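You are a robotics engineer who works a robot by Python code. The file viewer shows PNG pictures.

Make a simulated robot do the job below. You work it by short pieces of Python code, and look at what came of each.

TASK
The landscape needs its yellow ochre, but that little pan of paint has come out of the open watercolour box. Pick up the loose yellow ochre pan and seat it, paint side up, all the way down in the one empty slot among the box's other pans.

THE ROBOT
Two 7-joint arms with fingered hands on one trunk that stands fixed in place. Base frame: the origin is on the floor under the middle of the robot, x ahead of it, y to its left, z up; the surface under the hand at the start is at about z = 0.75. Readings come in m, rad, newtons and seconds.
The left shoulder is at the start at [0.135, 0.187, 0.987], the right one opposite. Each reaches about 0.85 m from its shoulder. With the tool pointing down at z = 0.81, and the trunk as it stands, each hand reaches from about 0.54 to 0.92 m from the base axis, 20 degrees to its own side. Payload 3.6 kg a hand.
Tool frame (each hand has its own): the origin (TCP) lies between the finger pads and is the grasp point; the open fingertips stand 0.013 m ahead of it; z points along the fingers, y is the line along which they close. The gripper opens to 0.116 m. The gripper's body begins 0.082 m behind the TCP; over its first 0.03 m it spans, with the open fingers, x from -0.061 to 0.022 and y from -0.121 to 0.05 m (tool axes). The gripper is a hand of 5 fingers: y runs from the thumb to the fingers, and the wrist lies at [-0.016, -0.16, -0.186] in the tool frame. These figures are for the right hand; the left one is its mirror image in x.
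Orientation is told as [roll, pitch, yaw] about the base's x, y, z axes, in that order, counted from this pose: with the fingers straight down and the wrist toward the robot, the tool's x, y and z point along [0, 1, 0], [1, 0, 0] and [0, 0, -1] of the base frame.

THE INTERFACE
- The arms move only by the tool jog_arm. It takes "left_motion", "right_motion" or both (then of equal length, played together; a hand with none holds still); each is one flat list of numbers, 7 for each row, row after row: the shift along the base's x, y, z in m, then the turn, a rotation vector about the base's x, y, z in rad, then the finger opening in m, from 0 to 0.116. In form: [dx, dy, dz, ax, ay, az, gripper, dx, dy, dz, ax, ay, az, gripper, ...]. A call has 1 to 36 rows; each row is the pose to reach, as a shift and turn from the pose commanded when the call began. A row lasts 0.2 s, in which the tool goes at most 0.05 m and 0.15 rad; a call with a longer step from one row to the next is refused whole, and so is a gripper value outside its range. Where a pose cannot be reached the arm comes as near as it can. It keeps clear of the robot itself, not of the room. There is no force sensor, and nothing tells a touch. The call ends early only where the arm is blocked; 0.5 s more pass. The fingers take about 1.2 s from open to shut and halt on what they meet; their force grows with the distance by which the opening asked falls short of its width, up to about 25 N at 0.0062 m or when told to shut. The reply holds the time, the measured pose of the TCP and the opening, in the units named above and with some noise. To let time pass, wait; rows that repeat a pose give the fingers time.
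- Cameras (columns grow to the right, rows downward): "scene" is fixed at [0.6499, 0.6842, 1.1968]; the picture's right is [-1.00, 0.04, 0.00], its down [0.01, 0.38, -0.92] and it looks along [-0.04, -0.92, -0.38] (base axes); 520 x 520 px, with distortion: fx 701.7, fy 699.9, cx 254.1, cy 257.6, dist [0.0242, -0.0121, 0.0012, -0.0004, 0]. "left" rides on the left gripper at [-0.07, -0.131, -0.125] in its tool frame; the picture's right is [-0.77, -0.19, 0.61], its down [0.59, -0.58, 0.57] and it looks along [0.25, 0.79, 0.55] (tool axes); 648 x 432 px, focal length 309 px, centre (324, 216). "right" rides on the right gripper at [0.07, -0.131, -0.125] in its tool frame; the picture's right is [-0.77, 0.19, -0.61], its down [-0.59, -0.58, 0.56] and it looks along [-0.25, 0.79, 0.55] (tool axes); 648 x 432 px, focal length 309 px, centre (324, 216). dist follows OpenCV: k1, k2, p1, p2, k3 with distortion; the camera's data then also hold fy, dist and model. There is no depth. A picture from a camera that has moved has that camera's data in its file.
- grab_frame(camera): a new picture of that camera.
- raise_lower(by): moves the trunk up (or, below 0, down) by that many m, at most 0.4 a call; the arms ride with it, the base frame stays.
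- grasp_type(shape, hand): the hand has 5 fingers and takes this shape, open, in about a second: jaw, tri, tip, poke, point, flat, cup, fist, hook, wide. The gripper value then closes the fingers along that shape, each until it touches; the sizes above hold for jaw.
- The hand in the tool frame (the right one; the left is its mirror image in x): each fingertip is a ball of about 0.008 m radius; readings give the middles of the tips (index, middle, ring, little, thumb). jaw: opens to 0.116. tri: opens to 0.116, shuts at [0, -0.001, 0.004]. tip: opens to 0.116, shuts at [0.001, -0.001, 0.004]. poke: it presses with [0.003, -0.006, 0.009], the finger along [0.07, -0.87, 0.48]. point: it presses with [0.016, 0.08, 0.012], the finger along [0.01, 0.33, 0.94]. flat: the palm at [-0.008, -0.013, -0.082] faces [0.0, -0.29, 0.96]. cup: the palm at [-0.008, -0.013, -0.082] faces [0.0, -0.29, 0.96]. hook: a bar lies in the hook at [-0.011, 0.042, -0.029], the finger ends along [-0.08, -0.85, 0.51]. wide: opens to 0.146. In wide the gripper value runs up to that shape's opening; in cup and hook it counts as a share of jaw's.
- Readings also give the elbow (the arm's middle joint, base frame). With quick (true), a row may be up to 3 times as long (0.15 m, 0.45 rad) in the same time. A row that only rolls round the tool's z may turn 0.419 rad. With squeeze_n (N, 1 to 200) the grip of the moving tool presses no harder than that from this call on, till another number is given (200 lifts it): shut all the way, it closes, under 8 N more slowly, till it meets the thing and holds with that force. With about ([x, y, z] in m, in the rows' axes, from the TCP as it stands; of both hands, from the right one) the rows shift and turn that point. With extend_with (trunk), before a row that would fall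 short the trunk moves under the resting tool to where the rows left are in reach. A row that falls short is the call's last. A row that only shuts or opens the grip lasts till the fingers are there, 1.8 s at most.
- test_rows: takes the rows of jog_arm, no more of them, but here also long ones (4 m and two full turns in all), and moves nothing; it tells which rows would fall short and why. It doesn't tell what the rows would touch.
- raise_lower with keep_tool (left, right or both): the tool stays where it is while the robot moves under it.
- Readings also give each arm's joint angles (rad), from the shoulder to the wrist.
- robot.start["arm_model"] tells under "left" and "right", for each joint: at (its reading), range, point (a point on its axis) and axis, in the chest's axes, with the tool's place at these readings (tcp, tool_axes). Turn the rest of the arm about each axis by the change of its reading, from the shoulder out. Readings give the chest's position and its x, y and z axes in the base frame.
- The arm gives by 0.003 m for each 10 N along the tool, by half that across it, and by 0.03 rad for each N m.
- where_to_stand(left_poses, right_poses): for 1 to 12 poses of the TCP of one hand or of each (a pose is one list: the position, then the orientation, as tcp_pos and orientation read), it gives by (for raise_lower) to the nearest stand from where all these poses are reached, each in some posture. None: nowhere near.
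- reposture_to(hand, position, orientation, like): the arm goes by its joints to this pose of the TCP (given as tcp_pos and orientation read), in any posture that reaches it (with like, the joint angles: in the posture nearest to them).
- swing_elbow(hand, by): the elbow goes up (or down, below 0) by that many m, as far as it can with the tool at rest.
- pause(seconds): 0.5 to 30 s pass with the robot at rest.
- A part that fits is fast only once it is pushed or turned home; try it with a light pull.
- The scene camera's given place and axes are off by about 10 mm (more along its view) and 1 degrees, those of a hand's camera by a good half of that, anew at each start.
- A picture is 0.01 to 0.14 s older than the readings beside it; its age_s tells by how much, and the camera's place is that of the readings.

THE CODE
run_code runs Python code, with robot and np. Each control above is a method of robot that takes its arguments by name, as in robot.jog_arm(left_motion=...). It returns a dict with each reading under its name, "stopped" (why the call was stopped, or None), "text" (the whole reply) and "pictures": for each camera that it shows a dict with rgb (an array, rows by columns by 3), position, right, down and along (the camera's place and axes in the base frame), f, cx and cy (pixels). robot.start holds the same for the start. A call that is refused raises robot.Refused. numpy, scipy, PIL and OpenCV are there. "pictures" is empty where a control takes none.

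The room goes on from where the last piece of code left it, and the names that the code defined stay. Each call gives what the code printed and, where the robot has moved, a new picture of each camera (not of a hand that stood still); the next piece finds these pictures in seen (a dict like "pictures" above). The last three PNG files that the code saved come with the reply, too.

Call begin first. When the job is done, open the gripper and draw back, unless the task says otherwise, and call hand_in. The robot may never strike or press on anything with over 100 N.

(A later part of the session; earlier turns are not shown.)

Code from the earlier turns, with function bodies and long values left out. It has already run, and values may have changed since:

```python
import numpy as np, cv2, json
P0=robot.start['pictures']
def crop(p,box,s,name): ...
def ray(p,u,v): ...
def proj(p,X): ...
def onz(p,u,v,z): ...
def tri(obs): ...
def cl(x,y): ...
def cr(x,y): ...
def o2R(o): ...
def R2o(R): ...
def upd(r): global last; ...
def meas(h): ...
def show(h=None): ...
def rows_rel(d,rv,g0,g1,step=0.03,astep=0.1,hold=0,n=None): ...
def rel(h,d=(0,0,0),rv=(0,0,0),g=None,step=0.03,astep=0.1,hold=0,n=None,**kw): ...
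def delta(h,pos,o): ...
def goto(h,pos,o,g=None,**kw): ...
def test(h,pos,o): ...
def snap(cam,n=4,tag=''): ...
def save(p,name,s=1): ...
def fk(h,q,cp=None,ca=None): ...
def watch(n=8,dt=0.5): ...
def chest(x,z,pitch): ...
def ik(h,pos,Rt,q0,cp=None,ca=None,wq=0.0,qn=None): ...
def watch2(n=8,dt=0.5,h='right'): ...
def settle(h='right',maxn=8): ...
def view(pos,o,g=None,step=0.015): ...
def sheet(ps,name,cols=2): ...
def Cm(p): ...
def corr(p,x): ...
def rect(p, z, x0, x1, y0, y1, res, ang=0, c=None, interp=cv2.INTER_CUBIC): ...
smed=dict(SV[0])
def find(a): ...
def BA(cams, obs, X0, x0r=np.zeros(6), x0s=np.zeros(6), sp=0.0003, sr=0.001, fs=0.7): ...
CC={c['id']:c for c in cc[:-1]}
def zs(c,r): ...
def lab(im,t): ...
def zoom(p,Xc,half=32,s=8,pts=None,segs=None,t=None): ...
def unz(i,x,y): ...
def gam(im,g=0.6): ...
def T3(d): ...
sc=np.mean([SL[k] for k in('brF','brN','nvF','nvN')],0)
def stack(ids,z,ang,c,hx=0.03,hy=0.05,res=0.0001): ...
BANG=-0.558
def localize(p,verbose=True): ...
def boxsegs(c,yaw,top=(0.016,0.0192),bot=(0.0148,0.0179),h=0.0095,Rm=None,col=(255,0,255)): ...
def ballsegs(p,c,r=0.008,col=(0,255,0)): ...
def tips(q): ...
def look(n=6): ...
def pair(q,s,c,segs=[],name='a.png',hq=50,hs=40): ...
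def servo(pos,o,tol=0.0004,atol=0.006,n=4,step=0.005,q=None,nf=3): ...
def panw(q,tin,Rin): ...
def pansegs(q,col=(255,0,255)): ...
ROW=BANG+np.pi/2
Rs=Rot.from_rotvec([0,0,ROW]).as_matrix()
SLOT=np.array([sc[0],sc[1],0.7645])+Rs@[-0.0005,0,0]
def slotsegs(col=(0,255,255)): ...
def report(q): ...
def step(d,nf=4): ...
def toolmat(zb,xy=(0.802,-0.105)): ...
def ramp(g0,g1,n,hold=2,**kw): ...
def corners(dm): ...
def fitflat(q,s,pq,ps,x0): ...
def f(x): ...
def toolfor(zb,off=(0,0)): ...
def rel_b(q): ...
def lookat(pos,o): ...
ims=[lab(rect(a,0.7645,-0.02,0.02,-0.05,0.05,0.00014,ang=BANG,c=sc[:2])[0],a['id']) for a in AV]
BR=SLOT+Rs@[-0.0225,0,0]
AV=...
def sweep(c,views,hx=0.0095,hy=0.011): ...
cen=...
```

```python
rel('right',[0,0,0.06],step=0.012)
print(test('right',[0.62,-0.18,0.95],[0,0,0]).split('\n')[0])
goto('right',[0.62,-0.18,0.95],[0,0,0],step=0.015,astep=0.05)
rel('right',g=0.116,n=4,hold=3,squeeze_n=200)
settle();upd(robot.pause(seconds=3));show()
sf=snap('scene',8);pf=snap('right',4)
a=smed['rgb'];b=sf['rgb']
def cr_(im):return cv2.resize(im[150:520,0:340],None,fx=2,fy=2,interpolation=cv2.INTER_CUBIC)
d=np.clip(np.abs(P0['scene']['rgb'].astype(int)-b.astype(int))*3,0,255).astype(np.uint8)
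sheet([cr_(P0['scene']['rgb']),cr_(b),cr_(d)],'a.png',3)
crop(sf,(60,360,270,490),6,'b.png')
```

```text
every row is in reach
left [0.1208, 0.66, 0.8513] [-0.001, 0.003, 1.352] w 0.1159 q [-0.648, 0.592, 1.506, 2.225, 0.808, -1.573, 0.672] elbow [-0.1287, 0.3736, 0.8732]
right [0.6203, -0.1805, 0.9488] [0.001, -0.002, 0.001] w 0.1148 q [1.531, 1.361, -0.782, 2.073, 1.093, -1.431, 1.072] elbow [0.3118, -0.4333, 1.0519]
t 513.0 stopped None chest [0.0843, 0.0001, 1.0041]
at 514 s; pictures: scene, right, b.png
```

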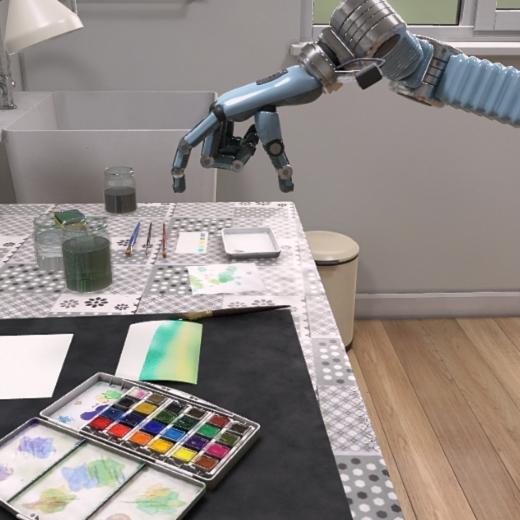

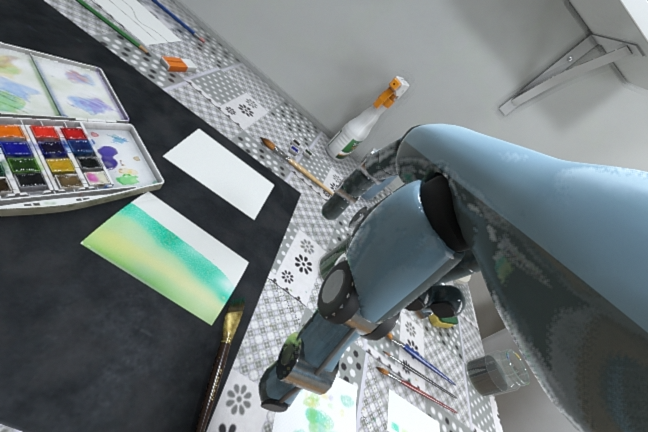

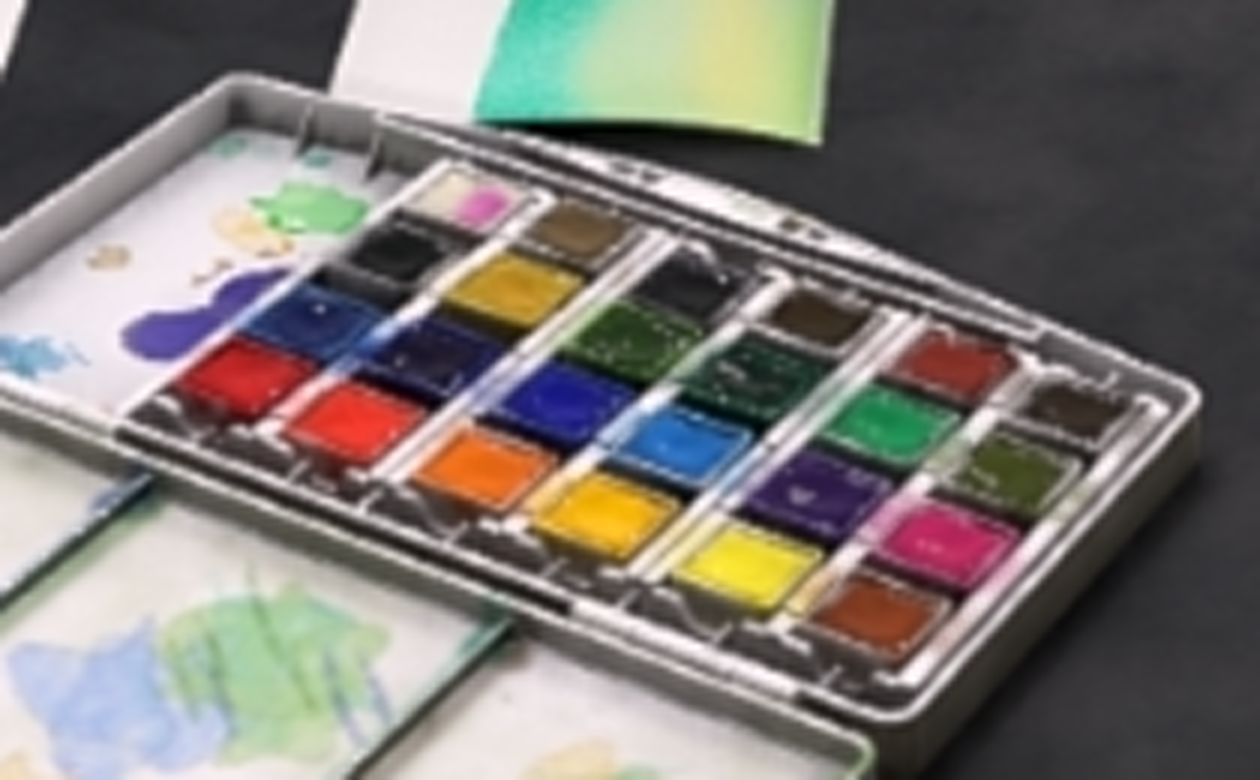

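```python
sheet([im[150:520,0:360] for im in(P0['scene']['rgb'],sf['rgb'],d)],'cmp.png',3)
```

```text
at 514 s; pictures: cmp.png
```

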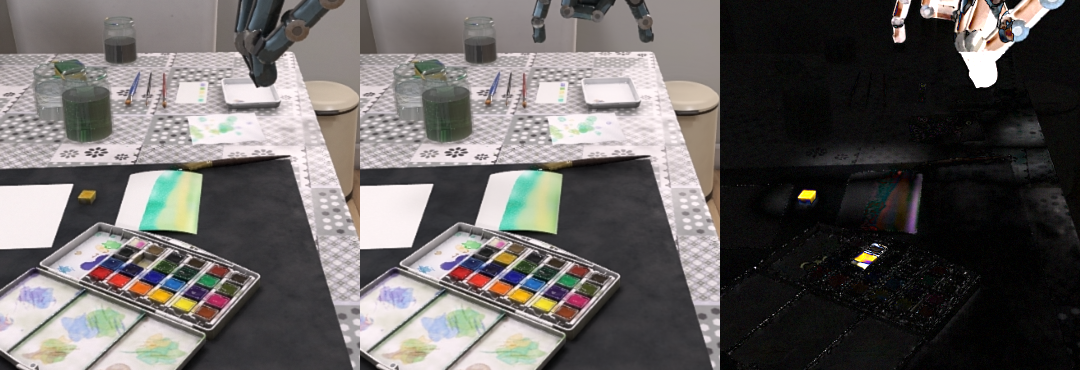

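Request:
hand_in()

```text
Handed in.
```

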